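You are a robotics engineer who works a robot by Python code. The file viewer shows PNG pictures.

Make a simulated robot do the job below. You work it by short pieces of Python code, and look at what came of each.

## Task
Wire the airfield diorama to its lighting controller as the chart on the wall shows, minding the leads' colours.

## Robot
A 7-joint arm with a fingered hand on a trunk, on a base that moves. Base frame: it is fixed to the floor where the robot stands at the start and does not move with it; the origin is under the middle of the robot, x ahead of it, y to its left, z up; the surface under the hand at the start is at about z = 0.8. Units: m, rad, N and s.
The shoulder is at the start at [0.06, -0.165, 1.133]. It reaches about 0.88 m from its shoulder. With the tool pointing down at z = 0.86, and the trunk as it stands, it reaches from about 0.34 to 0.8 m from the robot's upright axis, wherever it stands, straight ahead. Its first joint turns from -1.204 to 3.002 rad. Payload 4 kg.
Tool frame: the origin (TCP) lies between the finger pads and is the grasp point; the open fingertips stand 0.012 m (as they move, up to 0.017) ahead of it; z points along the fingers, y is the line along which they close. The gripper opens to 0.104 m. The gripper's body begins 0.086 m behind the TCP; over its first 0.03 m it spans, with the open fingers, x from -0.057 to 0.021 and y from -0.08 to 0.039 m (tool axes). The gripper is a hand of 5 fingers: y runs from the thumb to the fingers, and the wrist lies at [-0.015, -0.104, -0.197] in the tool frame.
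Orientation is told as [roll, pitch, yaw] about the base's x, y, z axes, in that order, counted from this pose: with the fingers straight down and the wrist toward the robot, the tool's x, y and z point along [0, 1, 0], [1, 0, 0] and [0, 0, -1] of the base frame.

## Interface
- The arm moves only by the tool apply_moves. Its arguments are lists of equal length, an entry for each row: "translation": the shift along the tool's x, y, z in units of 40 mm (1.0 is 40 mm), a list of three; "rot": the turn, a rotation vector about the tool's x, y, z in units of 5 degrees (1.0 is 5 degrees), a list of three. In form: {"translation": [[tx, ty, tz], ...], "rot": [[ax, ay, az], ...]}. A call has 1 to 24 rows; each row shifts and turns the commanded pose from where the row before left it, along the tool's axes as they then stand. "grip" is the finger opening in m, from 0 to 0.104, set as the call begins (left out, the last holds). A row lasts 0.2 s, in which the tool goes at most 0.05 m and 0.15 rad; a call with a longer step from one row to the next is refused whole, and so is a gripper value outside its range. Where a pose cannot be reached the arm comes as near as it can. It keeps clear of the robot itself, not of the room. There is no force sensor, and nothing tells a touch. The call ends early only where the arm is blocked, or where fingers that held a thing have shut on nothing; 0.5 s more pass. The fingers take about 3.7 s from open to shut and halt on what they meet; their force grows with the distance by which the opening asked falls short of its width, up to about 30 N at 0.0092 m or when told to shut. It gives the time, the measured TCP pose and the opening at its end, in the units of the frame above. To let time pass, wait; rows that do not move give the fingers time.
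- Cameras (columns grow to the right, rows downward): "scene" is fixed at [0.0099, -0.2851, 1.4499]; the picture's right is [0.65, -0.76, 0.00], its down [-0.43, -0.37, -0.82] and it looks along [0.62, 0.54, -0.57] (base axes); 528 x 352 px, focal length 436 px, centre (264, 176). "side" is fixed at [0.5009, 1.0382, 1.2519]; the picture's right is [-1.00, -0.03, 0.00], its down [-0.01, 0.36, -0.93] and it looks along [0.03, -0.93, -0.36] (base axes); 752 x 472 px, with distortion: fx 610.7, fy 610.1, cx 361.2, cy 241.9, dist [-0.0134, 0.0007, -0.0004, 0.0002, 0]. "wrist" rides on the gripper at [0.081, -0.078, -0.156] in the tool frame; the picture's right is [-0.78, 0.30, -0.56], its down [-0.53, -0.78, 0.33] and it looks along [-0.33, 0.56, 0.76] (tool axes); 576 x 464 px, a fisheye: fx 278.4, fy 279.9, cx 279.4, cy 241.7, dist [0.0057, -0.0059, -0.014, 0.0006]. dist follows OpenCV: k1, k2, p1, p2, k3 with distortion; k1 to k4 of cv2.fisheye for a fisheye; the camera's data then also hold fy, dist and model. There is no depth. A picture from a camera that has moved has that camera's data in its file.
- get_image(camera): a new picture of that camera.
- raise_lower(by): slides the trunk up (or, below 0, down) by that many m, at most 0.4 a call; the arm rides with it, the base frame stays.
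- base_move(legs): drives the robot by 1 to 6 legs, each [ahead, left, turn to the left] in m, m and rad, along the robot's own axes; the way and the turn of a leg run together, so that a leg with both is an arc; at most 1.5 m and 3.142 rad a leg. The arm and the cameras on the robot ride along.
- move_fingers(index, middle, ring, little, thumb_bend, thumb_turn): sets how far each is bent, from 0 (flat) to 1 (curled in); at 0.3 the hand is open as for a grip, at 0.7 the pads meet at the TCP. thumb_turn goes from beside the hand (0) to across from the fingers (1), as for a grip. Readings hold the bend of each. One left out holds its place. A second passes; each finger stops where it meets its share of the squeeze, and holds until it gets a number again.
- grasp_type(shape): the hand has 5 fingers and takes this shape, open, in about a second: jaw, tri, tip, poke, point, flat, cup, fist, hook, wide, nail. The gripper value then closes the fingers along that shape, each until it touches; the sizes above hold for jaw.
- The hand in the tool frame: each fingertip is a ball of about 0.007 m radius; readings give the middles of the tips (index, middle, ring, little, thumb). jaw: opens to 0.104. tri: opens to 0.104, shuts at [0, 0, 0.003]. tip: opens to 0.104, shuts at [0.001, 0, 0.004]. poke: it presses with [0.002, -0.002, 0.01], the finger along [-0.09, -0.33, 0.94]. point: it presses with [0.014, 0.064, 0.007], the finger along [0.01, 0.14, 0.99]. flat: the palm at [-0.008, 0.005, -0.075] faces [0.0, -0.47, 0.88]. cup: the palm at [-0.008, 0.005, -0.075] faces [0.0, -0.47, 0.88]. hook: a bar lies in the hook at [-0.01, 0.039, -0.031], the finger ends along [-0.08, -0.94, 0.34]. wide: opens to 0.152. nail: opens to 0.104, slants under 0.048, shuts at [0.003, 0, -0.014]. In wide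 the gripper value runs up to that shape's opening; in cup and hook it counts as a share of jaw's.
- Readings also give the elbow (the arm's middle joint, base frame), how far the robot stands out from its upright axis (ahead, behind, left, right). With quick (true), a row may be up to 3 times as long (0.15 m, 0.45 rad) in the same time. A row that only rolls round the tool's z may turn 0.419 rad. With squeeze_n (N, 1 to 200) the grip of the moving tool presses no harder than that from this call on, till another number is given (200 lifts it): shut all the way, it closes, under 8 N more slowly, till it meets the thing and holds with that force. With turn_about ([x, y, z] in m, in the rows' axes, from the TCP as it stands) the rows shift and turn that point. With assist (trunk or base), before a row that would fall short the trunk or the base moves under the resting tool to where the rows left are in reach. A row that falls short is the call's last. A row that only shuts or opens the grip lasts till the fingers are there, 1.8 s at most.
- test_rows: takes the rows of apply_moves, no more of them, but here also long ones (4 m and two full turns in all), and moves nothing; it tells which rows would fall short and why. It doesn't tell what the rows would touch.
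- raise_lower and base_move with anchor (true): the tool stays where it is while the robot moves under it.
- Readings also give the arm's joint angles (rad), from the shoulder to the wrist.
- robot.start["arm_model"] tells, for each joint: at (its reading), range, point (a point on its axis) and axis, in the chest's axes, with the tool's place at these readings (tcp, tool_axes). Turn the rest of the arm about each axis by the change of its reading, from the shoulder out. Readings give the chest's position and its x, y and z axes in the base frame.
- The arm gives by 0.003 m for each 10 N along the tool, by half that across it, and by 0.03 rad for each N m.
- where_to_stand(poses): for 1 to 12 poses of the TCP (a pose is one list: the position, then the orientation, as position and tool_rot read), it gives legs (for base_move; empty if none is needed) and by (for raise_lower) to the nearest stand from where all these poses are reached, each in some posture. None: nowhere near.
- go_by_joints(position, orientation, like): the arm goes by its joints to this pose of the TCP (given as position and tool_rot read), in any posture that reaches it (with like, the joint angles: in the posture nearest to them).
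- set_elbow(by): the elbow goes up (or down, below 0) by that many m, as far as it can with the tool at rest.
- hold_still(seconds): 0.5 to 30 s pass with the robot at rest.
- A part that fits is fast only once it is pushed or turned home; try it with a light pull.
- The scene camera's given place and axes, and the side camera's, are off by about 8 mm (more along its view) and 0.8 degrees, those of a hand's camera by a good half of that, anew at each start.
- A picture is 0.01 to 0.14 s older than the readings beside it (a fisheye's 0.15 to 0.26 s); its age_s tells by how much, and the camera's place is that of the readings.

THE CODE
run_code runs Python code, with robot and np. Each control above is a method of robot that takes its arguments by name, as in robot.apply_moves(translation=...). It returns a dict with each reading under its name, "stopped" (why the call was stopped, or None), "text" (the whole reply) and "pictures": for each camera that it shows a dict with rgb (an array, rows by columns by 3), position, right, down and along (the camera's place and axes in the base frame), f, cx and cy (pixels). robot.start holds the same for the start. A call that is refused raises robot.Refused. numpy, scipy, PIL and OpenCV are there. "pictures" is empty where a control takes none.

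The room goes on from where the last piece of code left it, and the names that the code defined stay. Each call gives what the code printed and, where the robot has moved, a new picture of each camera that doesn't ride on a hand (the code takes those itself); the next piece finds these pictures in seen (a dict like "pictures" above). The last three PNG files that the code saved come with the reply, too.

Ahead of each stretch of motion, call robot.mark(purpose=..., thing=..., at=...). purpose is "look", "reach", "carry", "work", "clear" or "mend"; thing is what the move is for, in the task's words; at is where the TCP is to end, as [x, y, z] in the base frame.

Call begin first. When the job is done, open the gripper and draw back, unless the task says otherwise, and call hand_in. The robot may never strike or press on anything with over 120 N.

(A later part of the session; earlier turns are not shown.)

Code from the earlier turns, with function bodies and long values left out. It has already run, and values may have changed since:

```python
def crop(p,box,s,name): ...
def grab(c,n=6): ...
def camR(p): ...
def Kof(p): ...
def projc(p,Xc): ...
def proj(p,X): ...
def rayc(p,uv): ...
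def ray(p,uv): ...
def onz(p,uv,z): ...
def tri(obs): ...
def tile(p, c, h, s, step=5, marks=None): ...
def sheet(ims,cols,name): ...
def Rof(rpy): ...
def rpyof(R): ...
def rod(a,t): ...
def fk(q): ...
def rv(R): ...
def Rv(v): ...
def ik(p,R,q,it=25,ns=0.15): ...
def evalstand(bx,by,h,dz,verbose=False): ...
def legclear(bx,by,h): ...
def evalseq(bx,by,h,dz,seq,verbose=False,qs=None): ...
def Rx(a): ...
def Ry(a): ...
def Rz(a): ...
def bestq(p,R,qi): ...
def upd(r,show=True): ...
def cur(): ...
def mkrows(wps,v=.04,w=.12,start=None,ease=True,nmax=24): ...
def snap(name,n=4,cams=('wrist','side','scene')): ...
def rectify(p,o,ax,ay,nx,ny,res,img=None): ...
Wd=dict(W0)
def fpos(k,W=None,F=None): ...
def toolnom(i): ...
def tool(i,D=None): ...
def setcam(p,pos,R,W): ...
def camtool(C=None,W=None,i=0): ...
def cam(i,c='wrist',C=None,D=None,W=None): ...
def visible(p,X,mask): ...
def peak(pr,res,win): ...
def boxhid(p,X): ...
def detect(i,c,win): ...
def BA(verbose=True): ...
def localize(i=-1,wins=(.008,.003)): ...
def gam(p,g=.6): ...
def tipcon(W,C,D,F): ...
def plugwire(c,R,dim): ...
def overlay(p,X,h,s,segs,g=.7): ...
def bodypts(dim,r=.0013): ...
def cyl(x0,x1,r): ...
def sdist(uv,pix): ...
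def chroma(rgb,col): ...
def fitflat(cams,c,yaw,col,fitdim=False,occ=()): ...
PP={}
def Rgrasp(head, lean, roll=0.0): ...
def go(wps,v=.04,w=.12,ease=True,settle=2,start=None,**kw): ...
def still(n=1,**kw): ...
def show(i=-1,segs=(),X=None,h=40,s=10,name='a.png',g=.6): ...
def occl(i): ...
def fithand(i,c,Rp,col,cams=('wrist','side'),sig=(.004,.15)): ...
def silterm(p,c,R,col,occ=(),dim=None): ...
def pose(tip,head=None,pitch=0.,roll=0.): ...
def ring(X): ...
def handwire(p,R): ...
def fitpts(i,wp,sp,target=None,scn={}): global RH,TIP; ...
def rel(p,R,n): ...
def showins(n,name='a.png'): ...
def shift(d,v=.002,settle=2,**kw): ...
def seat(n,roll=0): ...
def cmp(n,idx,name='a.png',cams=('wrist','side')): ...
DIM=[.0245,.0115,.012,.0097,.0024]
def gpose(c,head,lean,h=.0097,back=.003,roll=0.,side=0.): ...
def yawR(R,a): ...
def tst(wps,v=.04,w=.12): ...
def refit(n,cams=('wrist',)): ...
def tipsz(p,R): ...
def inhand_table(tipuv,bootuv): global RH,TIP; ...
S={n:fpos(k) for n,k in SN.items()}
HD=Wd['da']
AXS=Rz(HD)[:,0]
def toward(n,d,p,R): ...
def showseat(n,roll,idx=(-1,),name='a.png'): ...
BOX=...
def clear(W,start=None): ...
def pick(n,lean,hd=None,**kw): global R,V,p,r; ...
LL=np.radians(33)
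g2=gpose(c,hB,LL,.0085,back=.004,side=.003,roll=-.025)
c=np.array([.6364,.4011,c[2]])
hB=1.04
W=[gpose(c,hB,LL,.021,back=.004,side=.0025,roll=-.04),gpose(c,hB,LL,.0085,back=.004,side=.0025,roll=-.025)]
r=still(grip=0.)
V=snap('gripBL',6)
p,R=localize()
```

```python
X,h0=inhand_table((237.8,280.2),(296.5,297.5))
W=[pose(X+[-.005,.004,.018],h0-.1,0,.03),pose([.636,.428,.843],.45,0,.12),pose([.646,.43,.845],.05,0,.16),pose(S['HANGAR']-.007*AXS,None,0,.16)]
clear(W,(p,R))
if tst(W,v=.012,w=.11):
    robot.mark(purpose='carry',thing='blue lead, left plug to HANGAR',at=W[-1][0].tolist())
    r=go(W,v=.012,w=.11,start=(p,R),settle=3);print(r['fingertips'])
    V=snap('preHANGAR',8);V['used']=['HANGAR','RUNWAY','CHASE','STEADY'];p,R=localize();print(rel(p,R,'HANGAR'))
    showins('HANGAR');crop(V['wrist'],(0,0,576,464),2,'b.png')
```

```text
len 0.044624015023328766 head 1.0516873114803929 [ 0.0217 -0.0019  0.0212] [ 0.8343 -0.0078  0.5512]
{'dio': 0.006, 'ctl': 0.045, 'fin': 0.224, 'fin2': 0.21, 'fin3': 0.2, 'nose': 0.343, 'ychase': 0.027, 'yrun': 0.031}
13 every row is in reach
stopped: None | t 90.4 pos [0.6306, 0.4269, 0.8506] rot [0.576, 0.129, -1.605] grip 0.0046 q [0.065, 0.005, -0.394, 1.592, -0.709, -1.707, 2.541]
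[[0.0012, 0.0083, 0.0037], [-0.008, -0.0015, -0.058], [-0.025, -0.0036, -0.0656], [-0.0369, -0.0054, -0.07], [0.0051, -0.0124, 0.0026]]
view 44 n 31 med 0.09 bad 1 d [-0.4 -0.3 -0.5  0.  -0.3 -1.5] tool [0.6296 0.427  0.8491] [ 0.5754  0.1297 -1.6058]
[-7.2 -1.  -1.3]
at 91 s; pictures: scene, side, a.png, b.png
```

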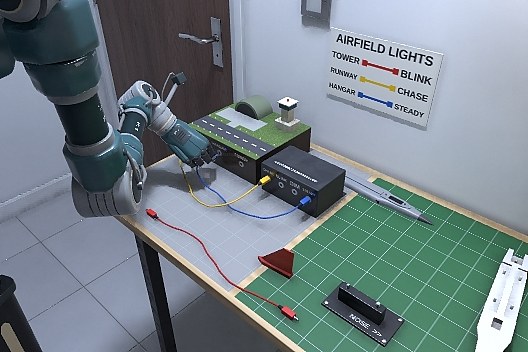

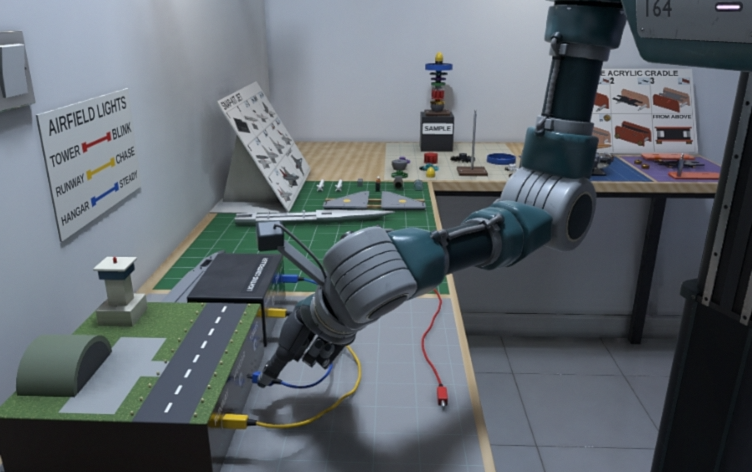

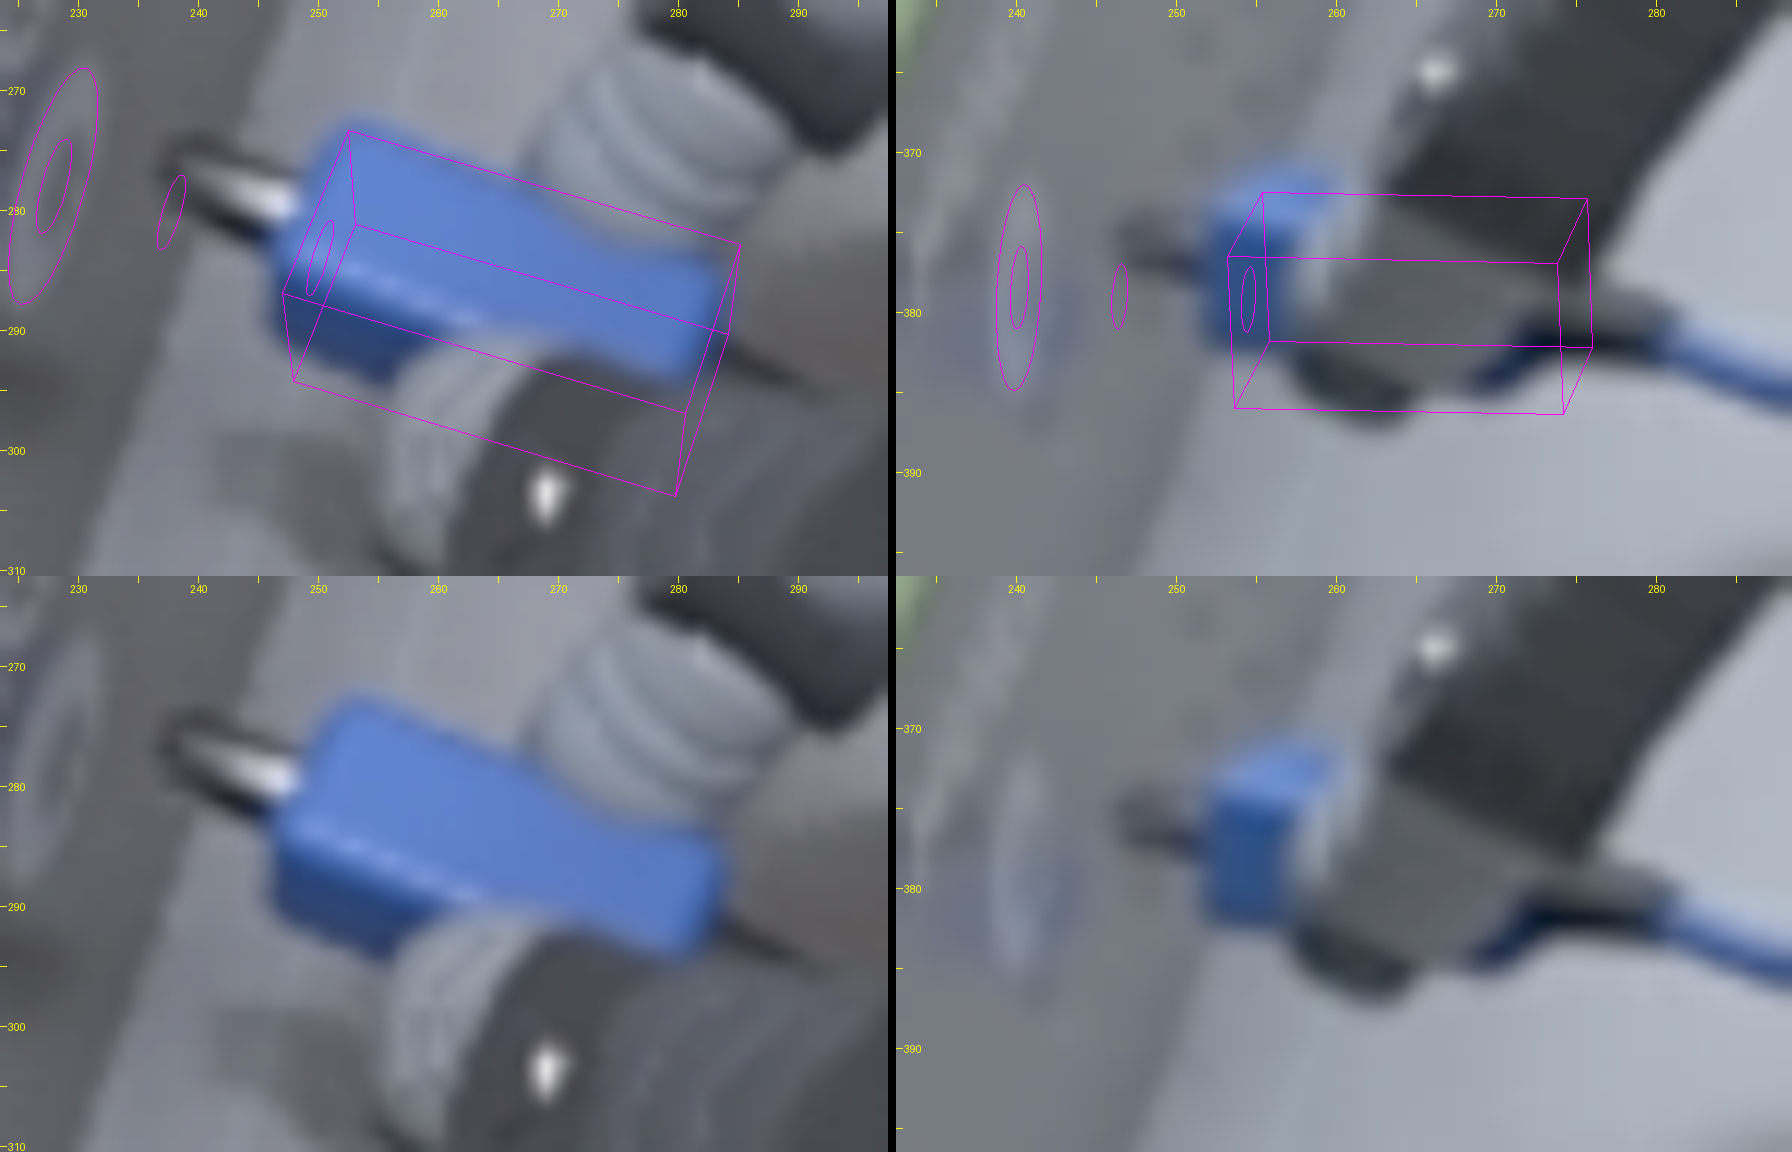

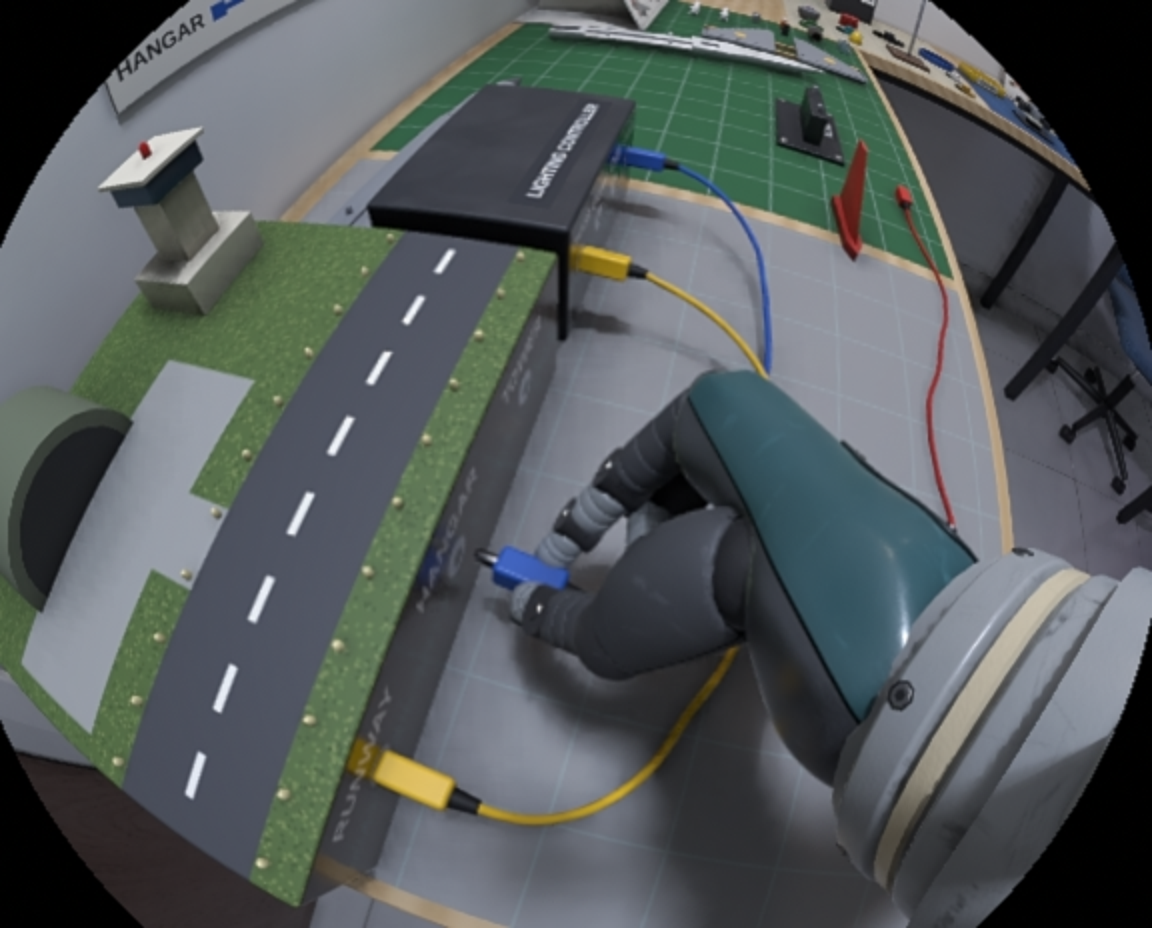

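```python
tip,e=fitpts(-1,dict(tip=(237.3,276.2),fr=(252.6,272.1),rr=(284.2,284.6),flb=(246,290)),dict(tip=(246.2,375.4),boot=(280.8,381.1)),'HANGAR')
r=go([pose(S['HANGAR']-.003*AXS,HD-.06,-.01,e[0])],v=.002,w=.04,start=(p,R),ease=False,settle=3);print(r['fingertips'])
V=snap('mouthHANGAR',8);V['used']=['HANGAR','RUNWAY','CHASE','STEADY'];p,R=localize();print(rel(p,R,'HANGAR'))
showins('HANGAR')
```

```text
res [-0.4 -0.4  0.2 -0.1 -0.2  0.2  0.2  0.1 -0.4  0.2  0.9 -0.1] 
tip [0.6603 0.4268 0.847 ] rpy [ 0.2301 -0.0927 -0.1048] TIP [ 0.0245 -0.0006  0.0185] axis [0.8882 0.0569 0.456 ]
tip - socket (along,left,up) mm [-6.3 -2.9  2.3]
stopped: None | t 91.9 pos [0.633, 0.4302, 0.8503] rot [0.498, 0.135, -1.589] grip 0.0046 q [0.093, 0.002, -0.368, 1.59, -0.653, -1.735, 2.456]
[[0.001, 0.0087, 0.0042], [-0.008, -0.0015, -0.058], [-0.025, -0.0036, -0.0656], [-0.0369, -0.0054, -0.07], [0.0029, -0.012, 0.003]]
view 45 n 28 med 0.09 bad 1 d [-0.2  0.  -0.3  0.1  1.1 -1.7] tool [0.6327 0.4291 0.8494] [ 0.4971  0.1347 -1.5911]
[-3.5  0.   0.3]
at 92 s; pictures: scene, side, a.png
```

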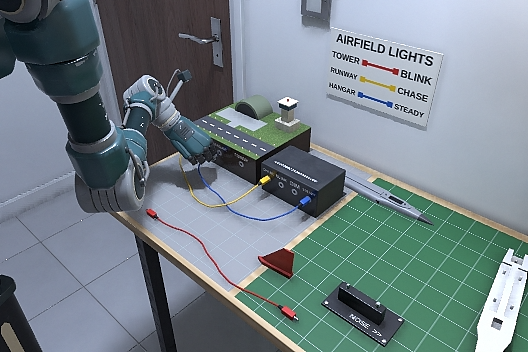

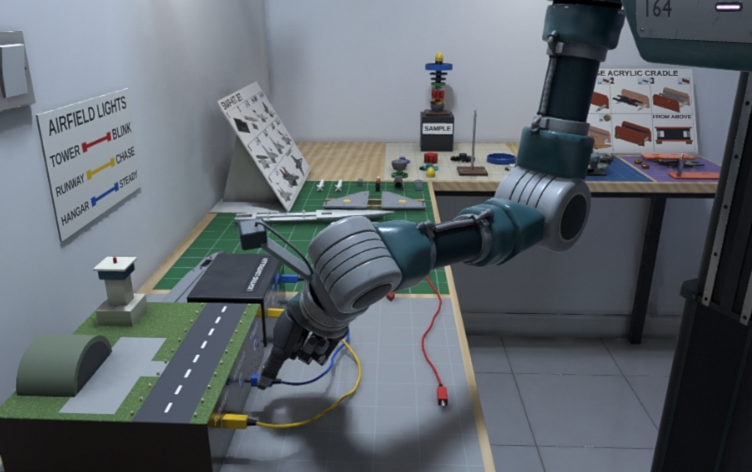

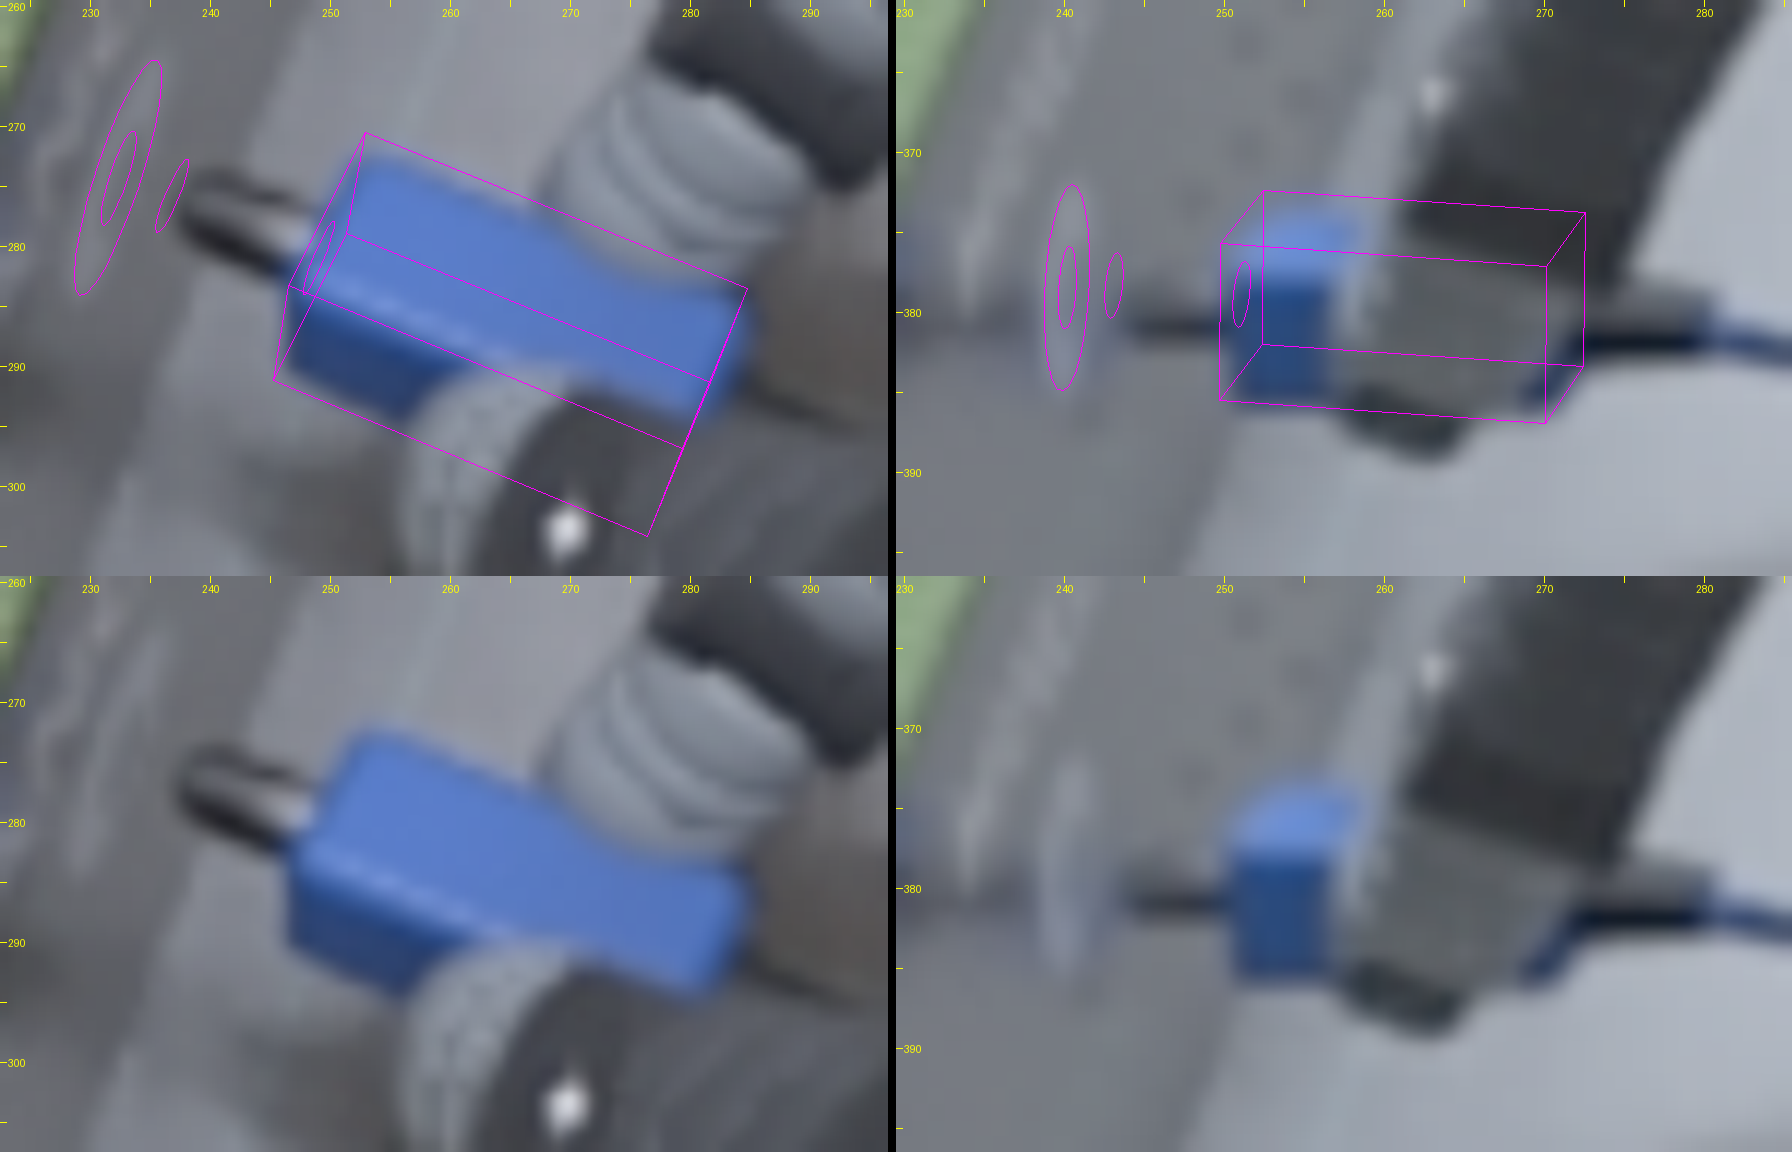

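```python
tip,e=fitpts(-1,dict(tip=(237.8,276.2),fr=(253,272),rr=(285,284.6),flb=(246.4,290)),dict(tip=(243.7,380.1),boot=(280.2,381.1)),'HANGAR')
robot.mark(purpose='work',thing='blue lead, left plug into HANGAR',at=toward('HANGAR',.0097,p,R)[0].tolist())
r=go([toward('HANGAR',-.0012,p,R)],v=.002,start=(p,R),ease=False,settle=2);print(r['fingertips'])
V=snap('mouthHANGAR2',8);V['used']=['HANGAR','RUNWAY','CHASE','STEADY'];p,R=localize();print(rel(p,R,'HANGAR'))
showins('HANGAR')
```

```text
res [-0.1 -0.   0.5  0.1 -0.6 -0.3  0.6  0.3 -0.1 -0.4 -0.6  0.2] 
tip [0.6628 0.4289 0.8426] rpy [ 0.2729  0.0154 -0.0776] TIP [0.0232 0.0004 0.0204] axis [0.8738 0.0588 0.4827]
tip - socket (along,left,up) mm [-3.8 -0.7 -2.1]
stopped: None | t 92.8 pos [0.6368, 0.4296, 0.8511] rot [0.497, 0.133, -1.591] grip 0.0053 q [0.103, 0.0, -0.365, 1.583, -0.651, -1.737, 2.45]
[[0.001, 0.0076, 0.0036], [-0.008, -0.0015, -0.058], [-0.025, -0.0036, -0.0656], [-0.0369, -0.0054, -0.07], [0.0034, -0.0133, 0.0035]]
view 46 n 26 med 0.08 bad 0 d [-0.4 -0.2  0.3  0.  -0.  -0.7] tool [0.6363 0.4297 0.8511] [ 0.4974  0.1335 -1.5916]
[-0.2  0.  -0.5]
at 93 s; pictures: scene, side, a.png
```

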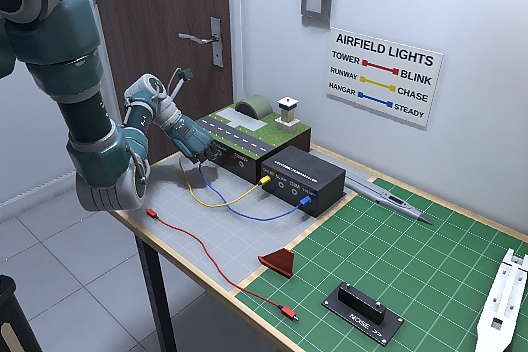

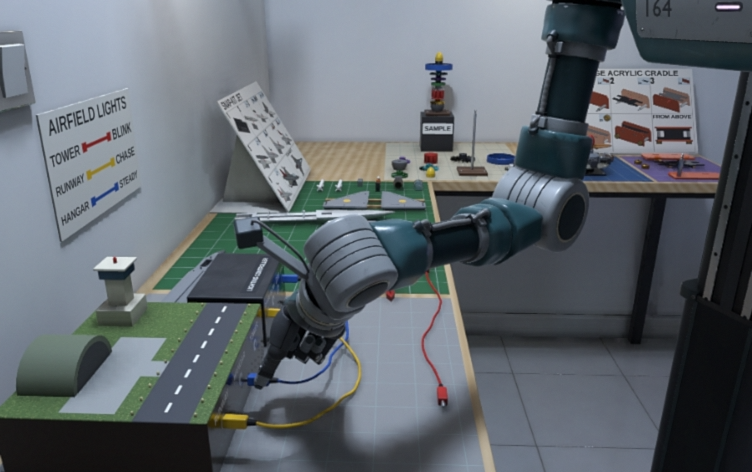

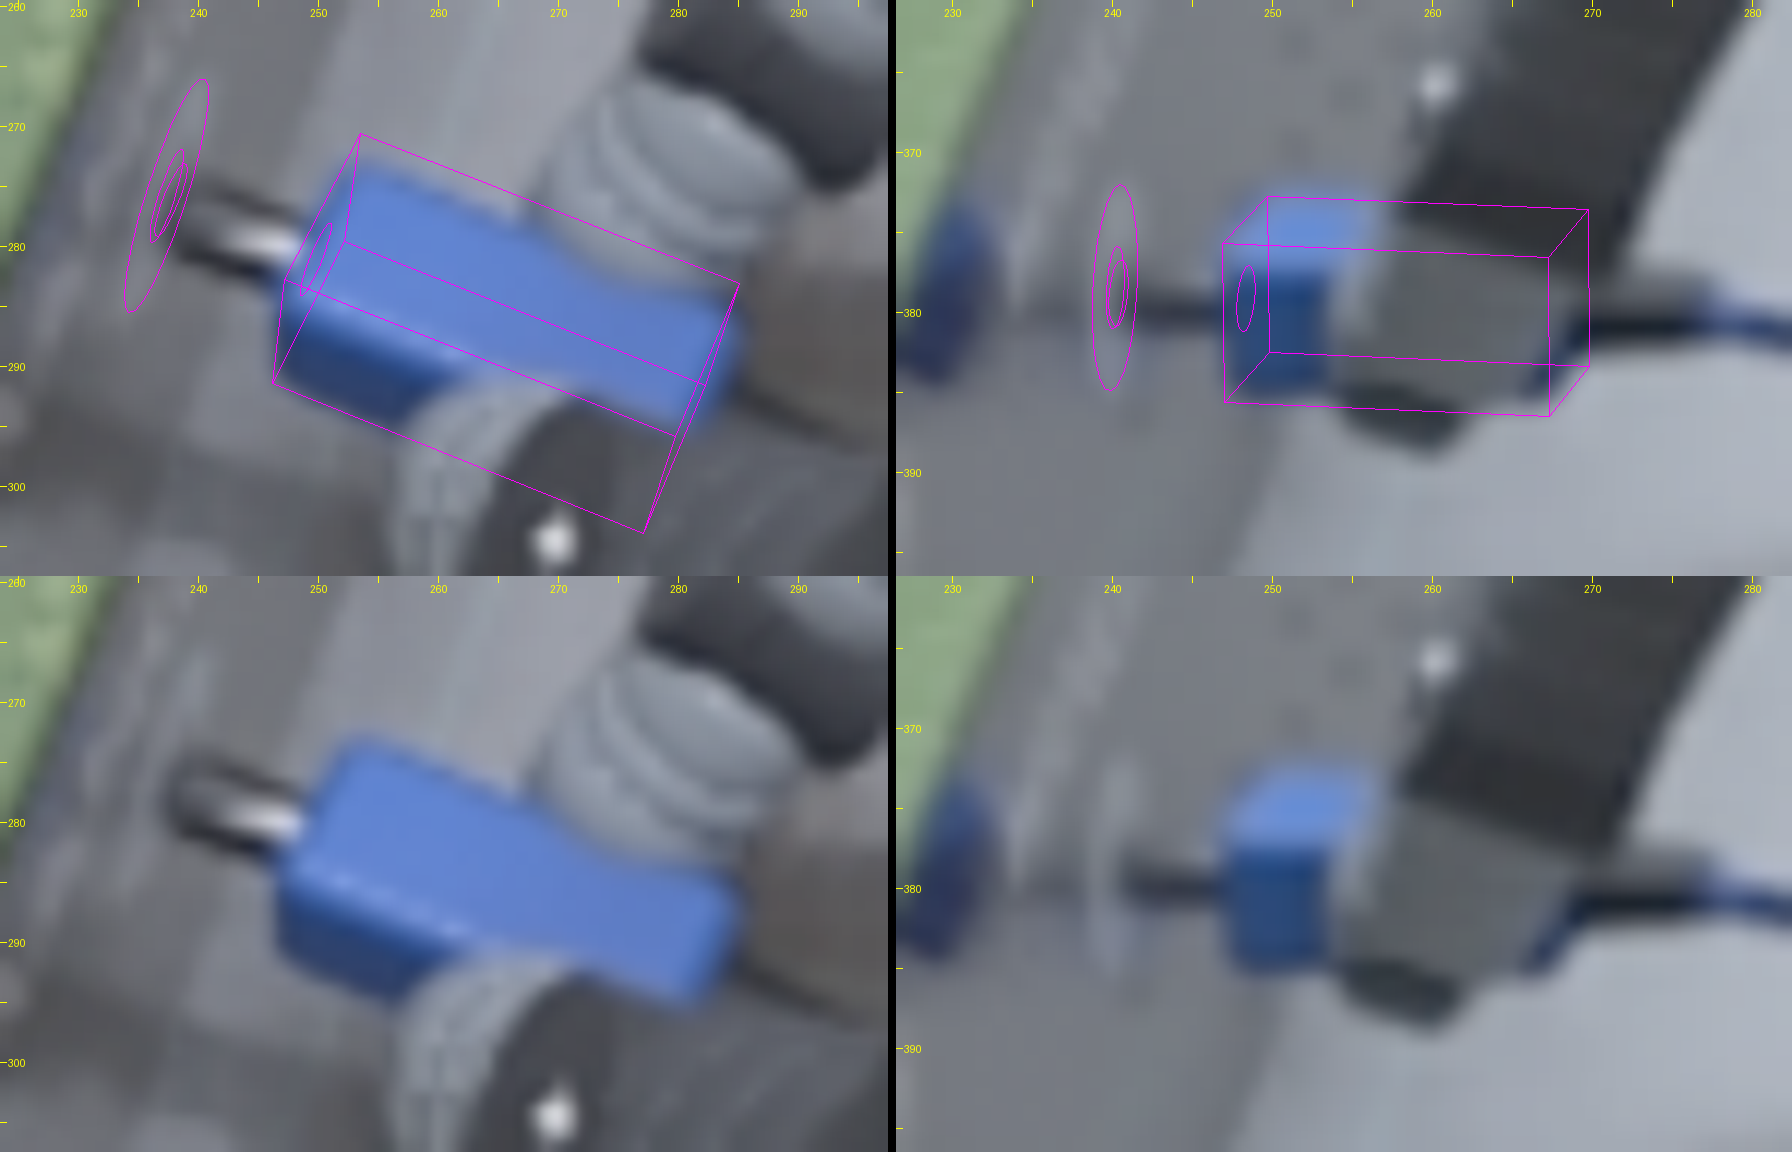

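```python
USED=['HANGAR','RUNWAY','CHASE','STEADY']
_snap=snap
def snap(*a,**k):
    V=_snap(*a,**k);V['used']=list(USED);return V
r=go([(p+.003*AXS+[0,-.0002,.0002],R),(p+.011*AXS+[0,.0005,0],R)],v=.0018,start=(p,R),ease=False,settle=2);print(r['fingertips'],r['chest position'])
V=snap('halfHANGAR',8);p,R=localize();print(rel(p,R,'HANGAR'))
showseat('HANGAR',.26)
```

```text
stopped: None | t 95.3 pos [0.6461, 0.4309, 0.8521] rot [0.495, 0.134, -1.588] grip 0.0033 q [0.126, 0.0, -0.353, 1.557, -0.642, -1.726, 2.442]
[[0.0022, 0.0079, 0.004], [-0.008, -0.0015, -0.058], [-0.025, -0.0036, -0.0656], [-0.0369, -0.0054, -0.07], [-0.0068, -0.0106, 0.0013]] [0.133, 0.3954, 1.3519]
view 47 n 26 med 0.09 bad 0 d [ 0.4 -0.4 -0.7 -0.1  0.5 -2.6] tool [0.6457 0.4299 0.851 ] [ 0.494   0.1335 -1.5906]
[ 9.2  0.5 -0.7]
at 95 s; pictures: scene, side, a.png
```

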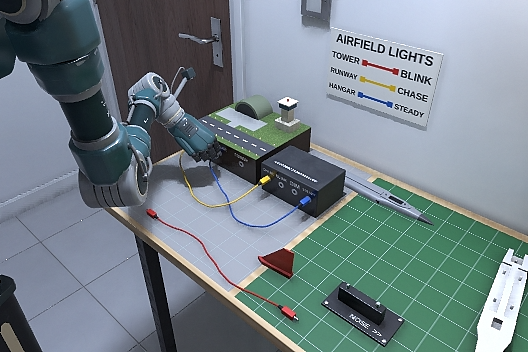

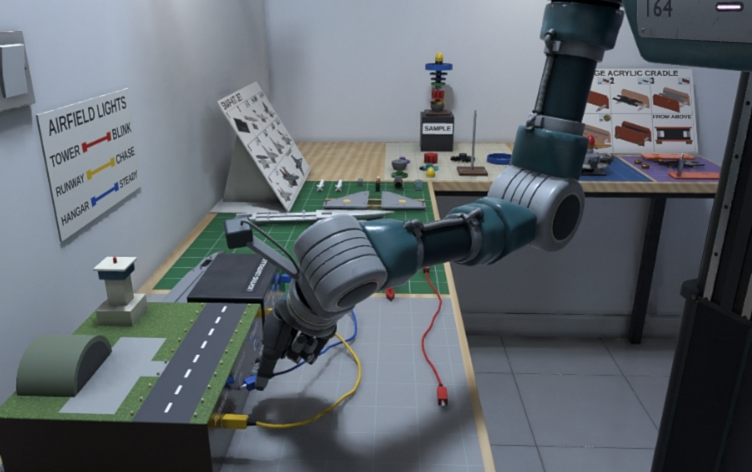

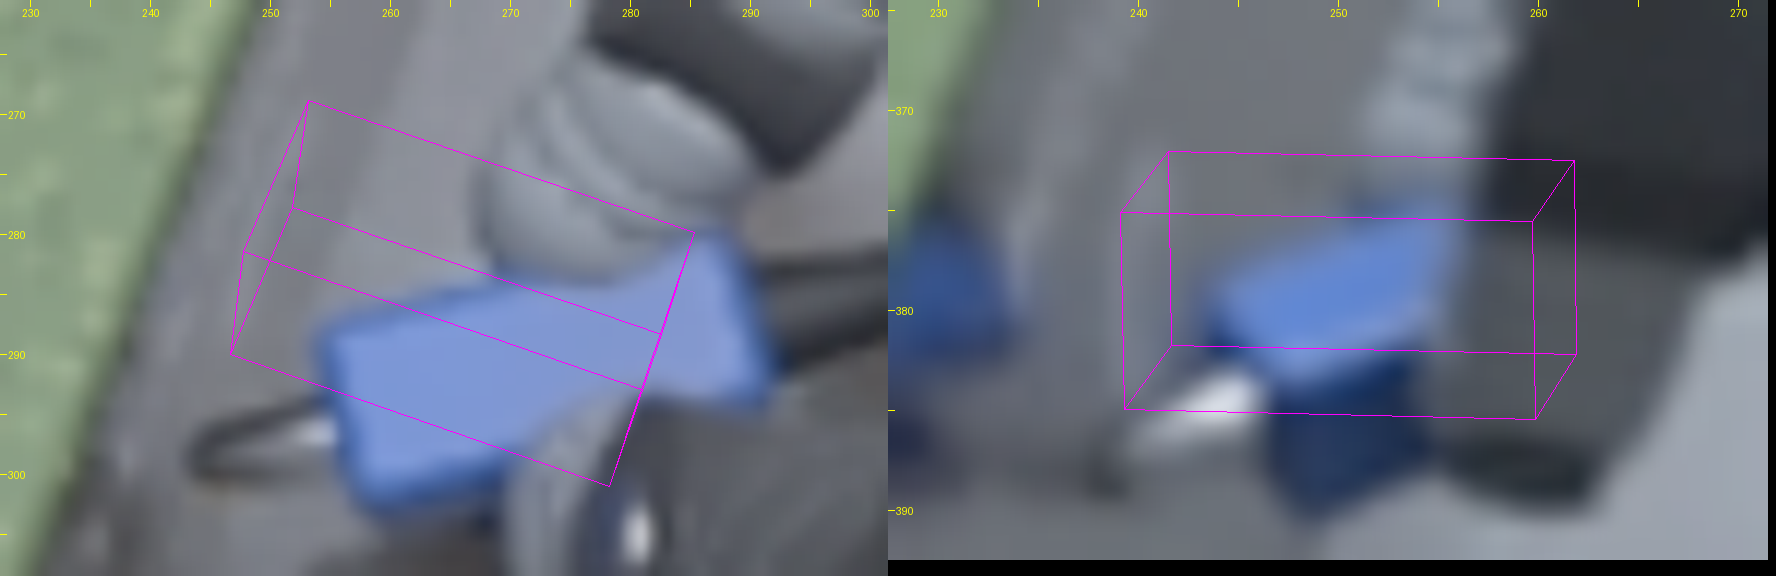

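```python
robot.mark(purpose='mend',thing='blue lead, left plug at HANGAR',at=(p-.015*AXS).tolist())
r=shift(-.016*AXS,v=.004,settle=3);print(r['fingertips'],r['chest position'])
V=snap('backHANGAR',8);p,R=localize();print(rel(p,R,'HANGAR'))
showins('HANGAR')
```

```text
stopped: stopped in row 7: the held thing left the tool; the commanded pose is now the measured one | t 97.4 pos [0.6322, 0.4298, 0.8522] rot [0.498, 0.134, -1.589] grip 0.0 q [0.089, -0.005, -0.367, 1.6, -0.661, -1.74, 2.449]
[[0.0026, -0.001, 0.002], [-0.0092, -0.0035, -0.0469], [-0.0246, -0.0073, -0.0563], [-0.0364, -0.0082, -0.0617], [0.0128, 0.0018, -0.0003]] [0.1344, 0.3954, 1.3524]
view 48 n 26 med 0.12 bad 0 d [-0.5  0.2 -0.4 -0.6  0.5 -0.9] tool [0.6309 0.43   0.8522] [ 0.4976  0.1342 -1.591 ]
[-5.6  0.2  0.6]
at 98 s; pictures: scene, side, a.png
```

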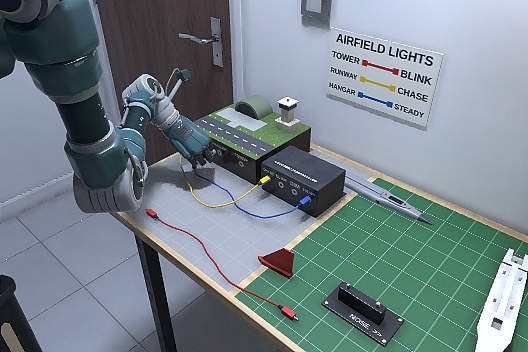

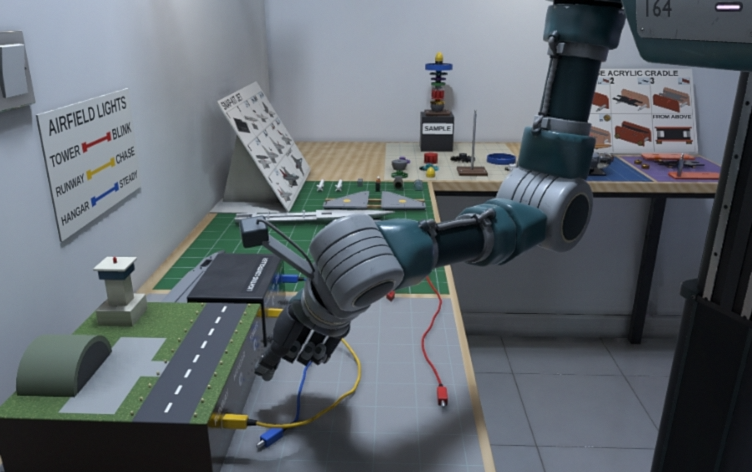

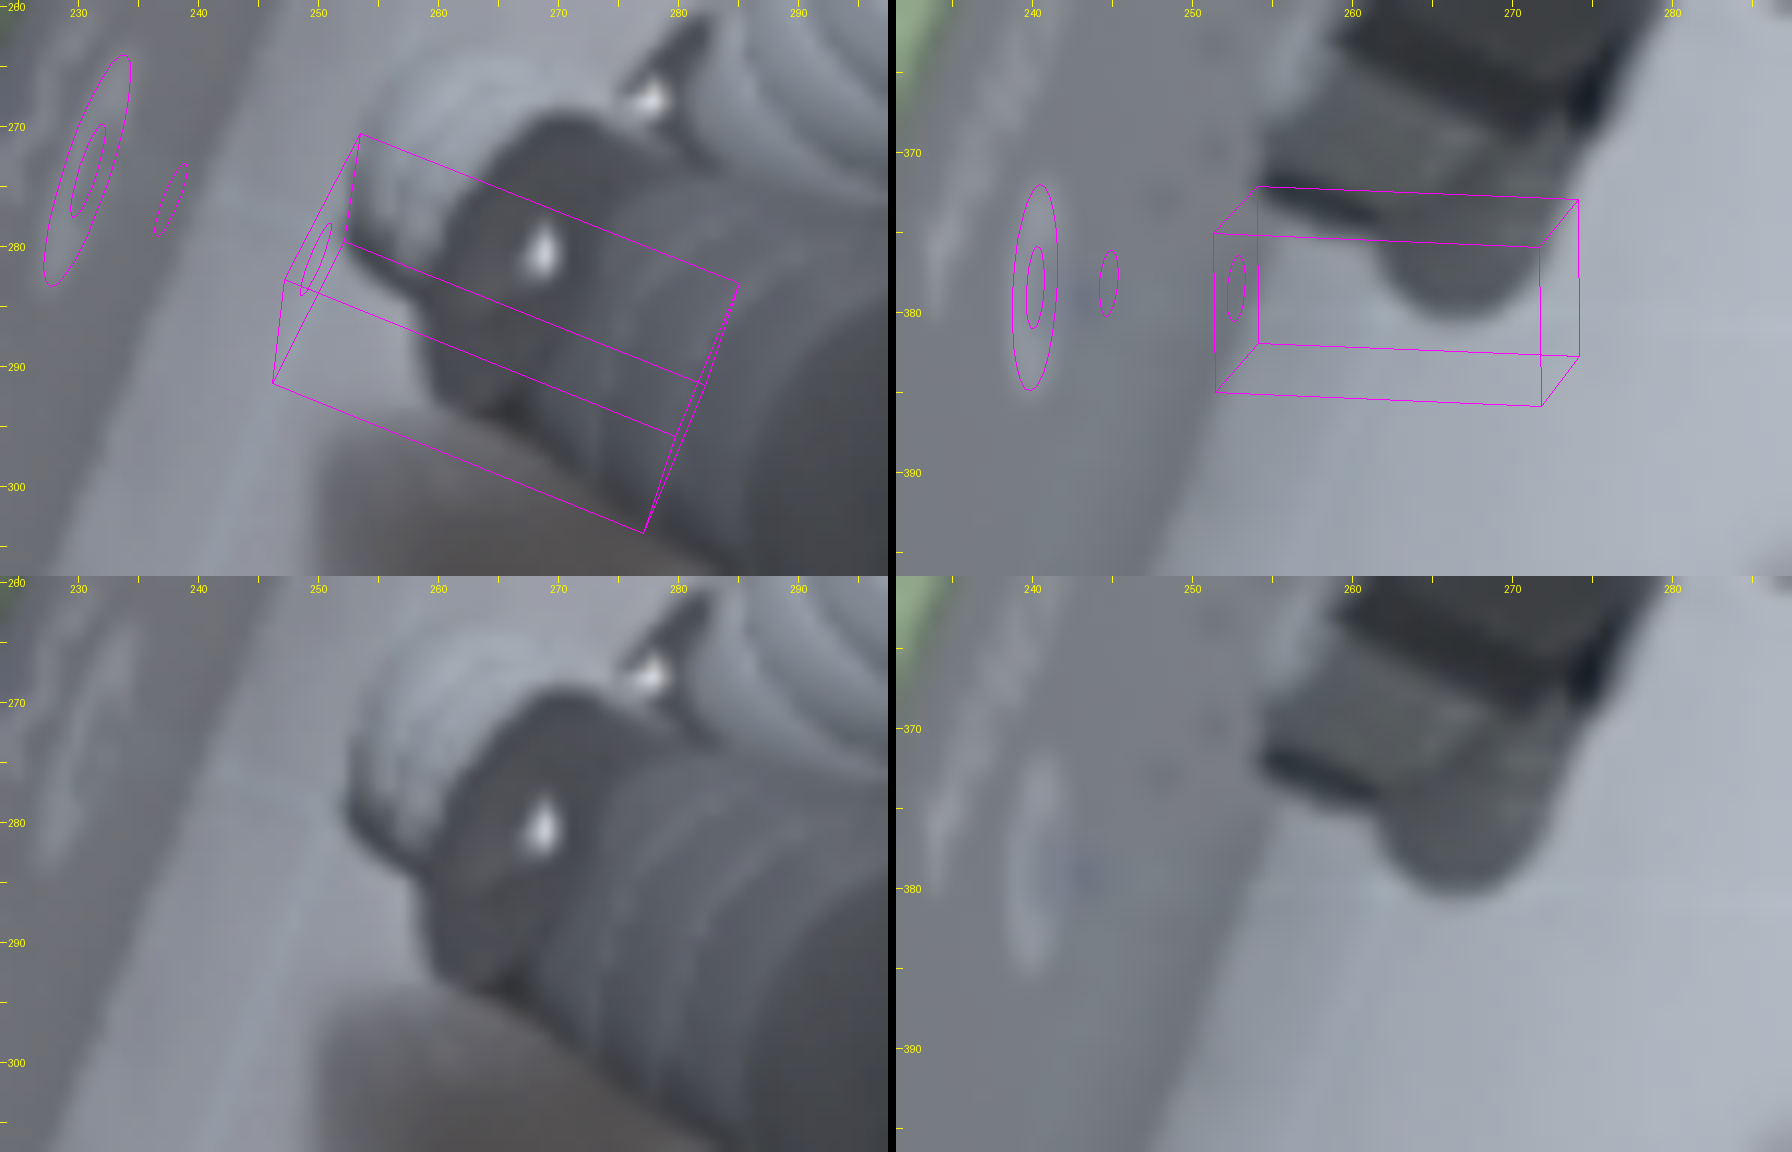

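```python
c=onz(cam(-1,'side'),(271,436.5),Wd['zt']+.006)
x,e=fitflat([cam(-1,'side'),cam(-1)],c,.9,'B');print(x,e)
c=np.r_[x[:2],Wd['zt']+.006];PP['BL']=(c,x[2])
sheet([overlay(cam(-1,k),c,30,12,plugwire(c,Rz(x[2]),DIM)) for k in('side','wrist')],2,'a.png')
crop(V['wrist'],(0,0,576,464),2,'b.png')
def cable3d(col,cams,lo,hi,res=.002,thr=.3):
    G_=np.stack(np.meshgrid(*[np.arange(a,b,res) for a,b in zip(lo,hi)],indexing='ij'),-1).reshape(-1,3)
    for q in cams:
        m=(chroma(q['rgb'],col)>thr);uv=np.round(proj(q,G_)).astype(int);ok=(uv>=0).all(1)&(uv[:,0]<m.shape[1])&(uv[:,1]<m.shape[0]);G_=G_[ok];uv=uv[ok];G_=G_[m[uv[:,1],uv[:,0]]]
    return G_
YC=cable3d('Y',[cam(-1,'side'),cam(-1),cam(41)],(.48,.3,.8),(.668,.53,.86))
for x0 in np.arange(.5,.66,.015):
    q=YC[(YC[:,0]>=x0)&(YC[:,0]<x0+.015)]
    if len(q):print(q.mean(0),len(q))
```

```text
[0.6233 0.4847 0.9069] 0.172
[0.5552 0.4333 0.8124] 39
[0.567  0.458  0.8192] 83
[0.5816 0.4868 0.8284] 64
[0.5966 0.5024 0.8347] 50
[0.6126 0.5103 0.8407] 26
[0.6255 0.5124 0.8432] 24
[0.6459 0.5108 0.8466] 146
[0.6571 0.5099 0.8451] 452
at 98 s; pictures: a.png, b.png
```

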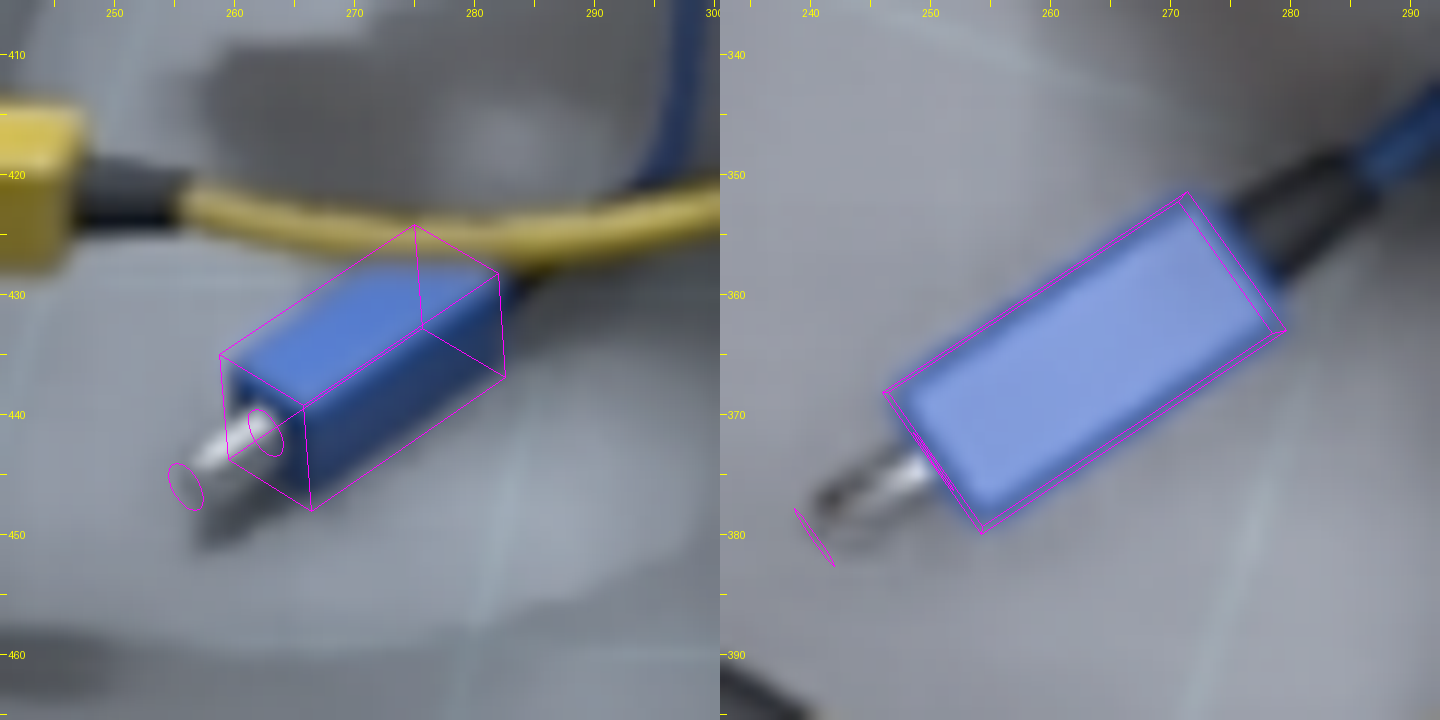

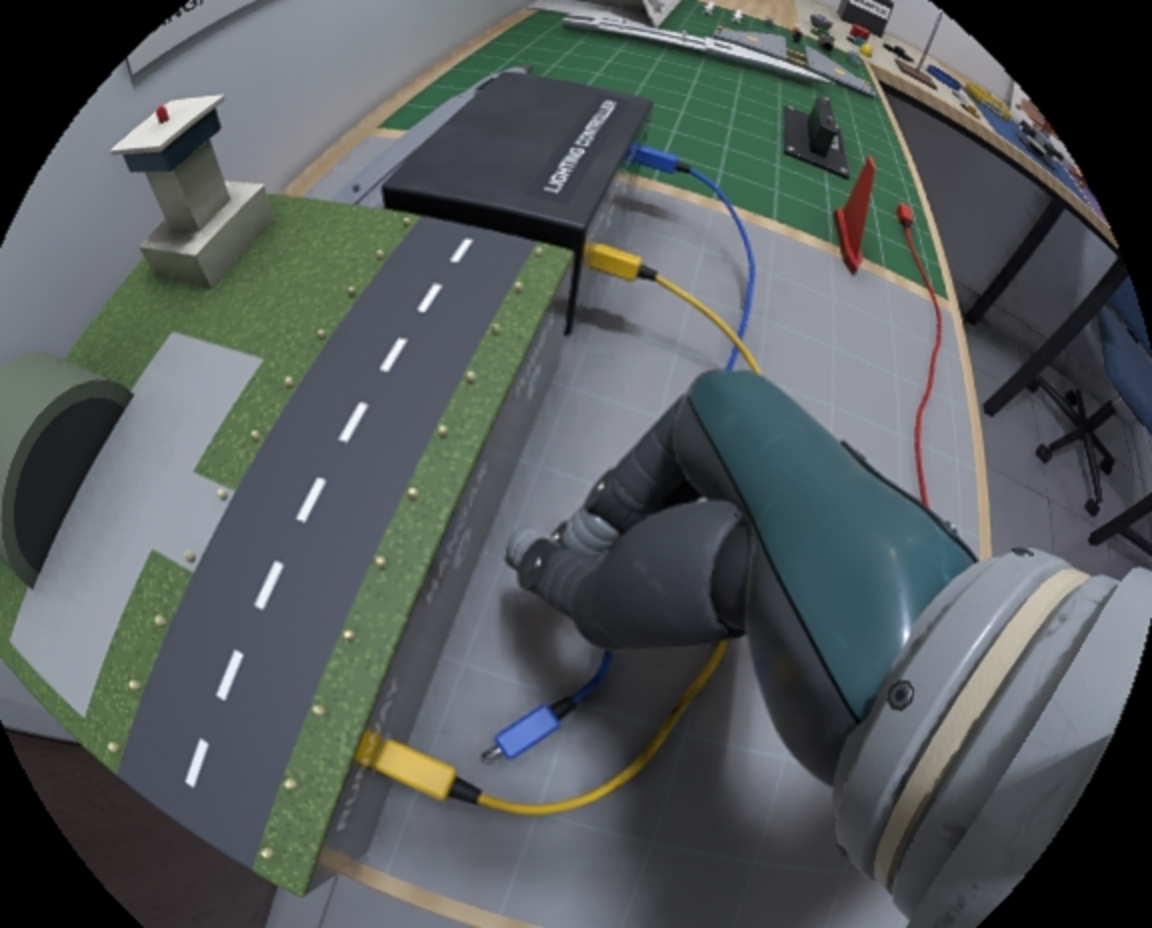

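```python
c,hd=PP['BL'];LL=np.radians(24)
g=gpose(c,hd,LL,.024,back=.008,side=-.002)
BOX['yrun']=([.63,.502,.838],[.668,.517,.853])
W=[gpose(np.array([.625,.447,0]),.5,LL,.04,back=0,roll=.06),g]
clear(W+[gpose(c,hd,LL,.0085,back=.0015)],(p,R));assert tst(W,v=.012,w=.1)
robot.mark(purpose='mend',thing='blue lead, left plug',at=gpose(c,hd,LL,.009,back=.0015)[0].tolist())
r=go(W,v=.012,w=.1,start=(p,R),settle=3,grip=.023);print(r['fingertips'])
V=snap('overBL2',6);p,R=localize()
c,hd=refit('BL');print(tipsz(p,R))
crop(V['wrist'],(0,0,576,464),2,'b.png')
```

```text
{'dio': 0.012, 'ctl': 0.104, 'fin': 0.296, 'fin2': 0.274, 'fin3': 0.255, 'nose': 0.411, 'ychase': 0.1, 'yrun': 0.031}
11 every row is in reach
stopped: None | t 100.7 pos [0.6192, 0.4765, 0.8281] rot [0.416, 0.002, -0.664] grip 0.0151 q [0.047, 0.312, -0.648, 1.712, -0.447, -1.325, 1.953]
[[-0.0012, 0.0202, 0.0059], [-0.0081, -0.0028, -0.0475], [-0.0258, -0.0069, -0.0558], [-0.0364, -0.0082, -0.0617], [-0.0006, -0.0195, 0.0034]]
view 49 n 17 med 0.08 bad 0 d [-0.7  0.2 -0.2  0.2 -0.7 -1.2] tool [0.6193 0.4763 0.8273] [ 0.4168  0.0009 -0.6648]
BL [0.6238 0.4845 0.9117] 0.103 moved [ 0.0004 -0.0002]
[[0.636  0.4648 0.0217]
 [0.6045 0.489  0.0242]]
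at 109 s; pictures: scene, side, a.png, b.png
```

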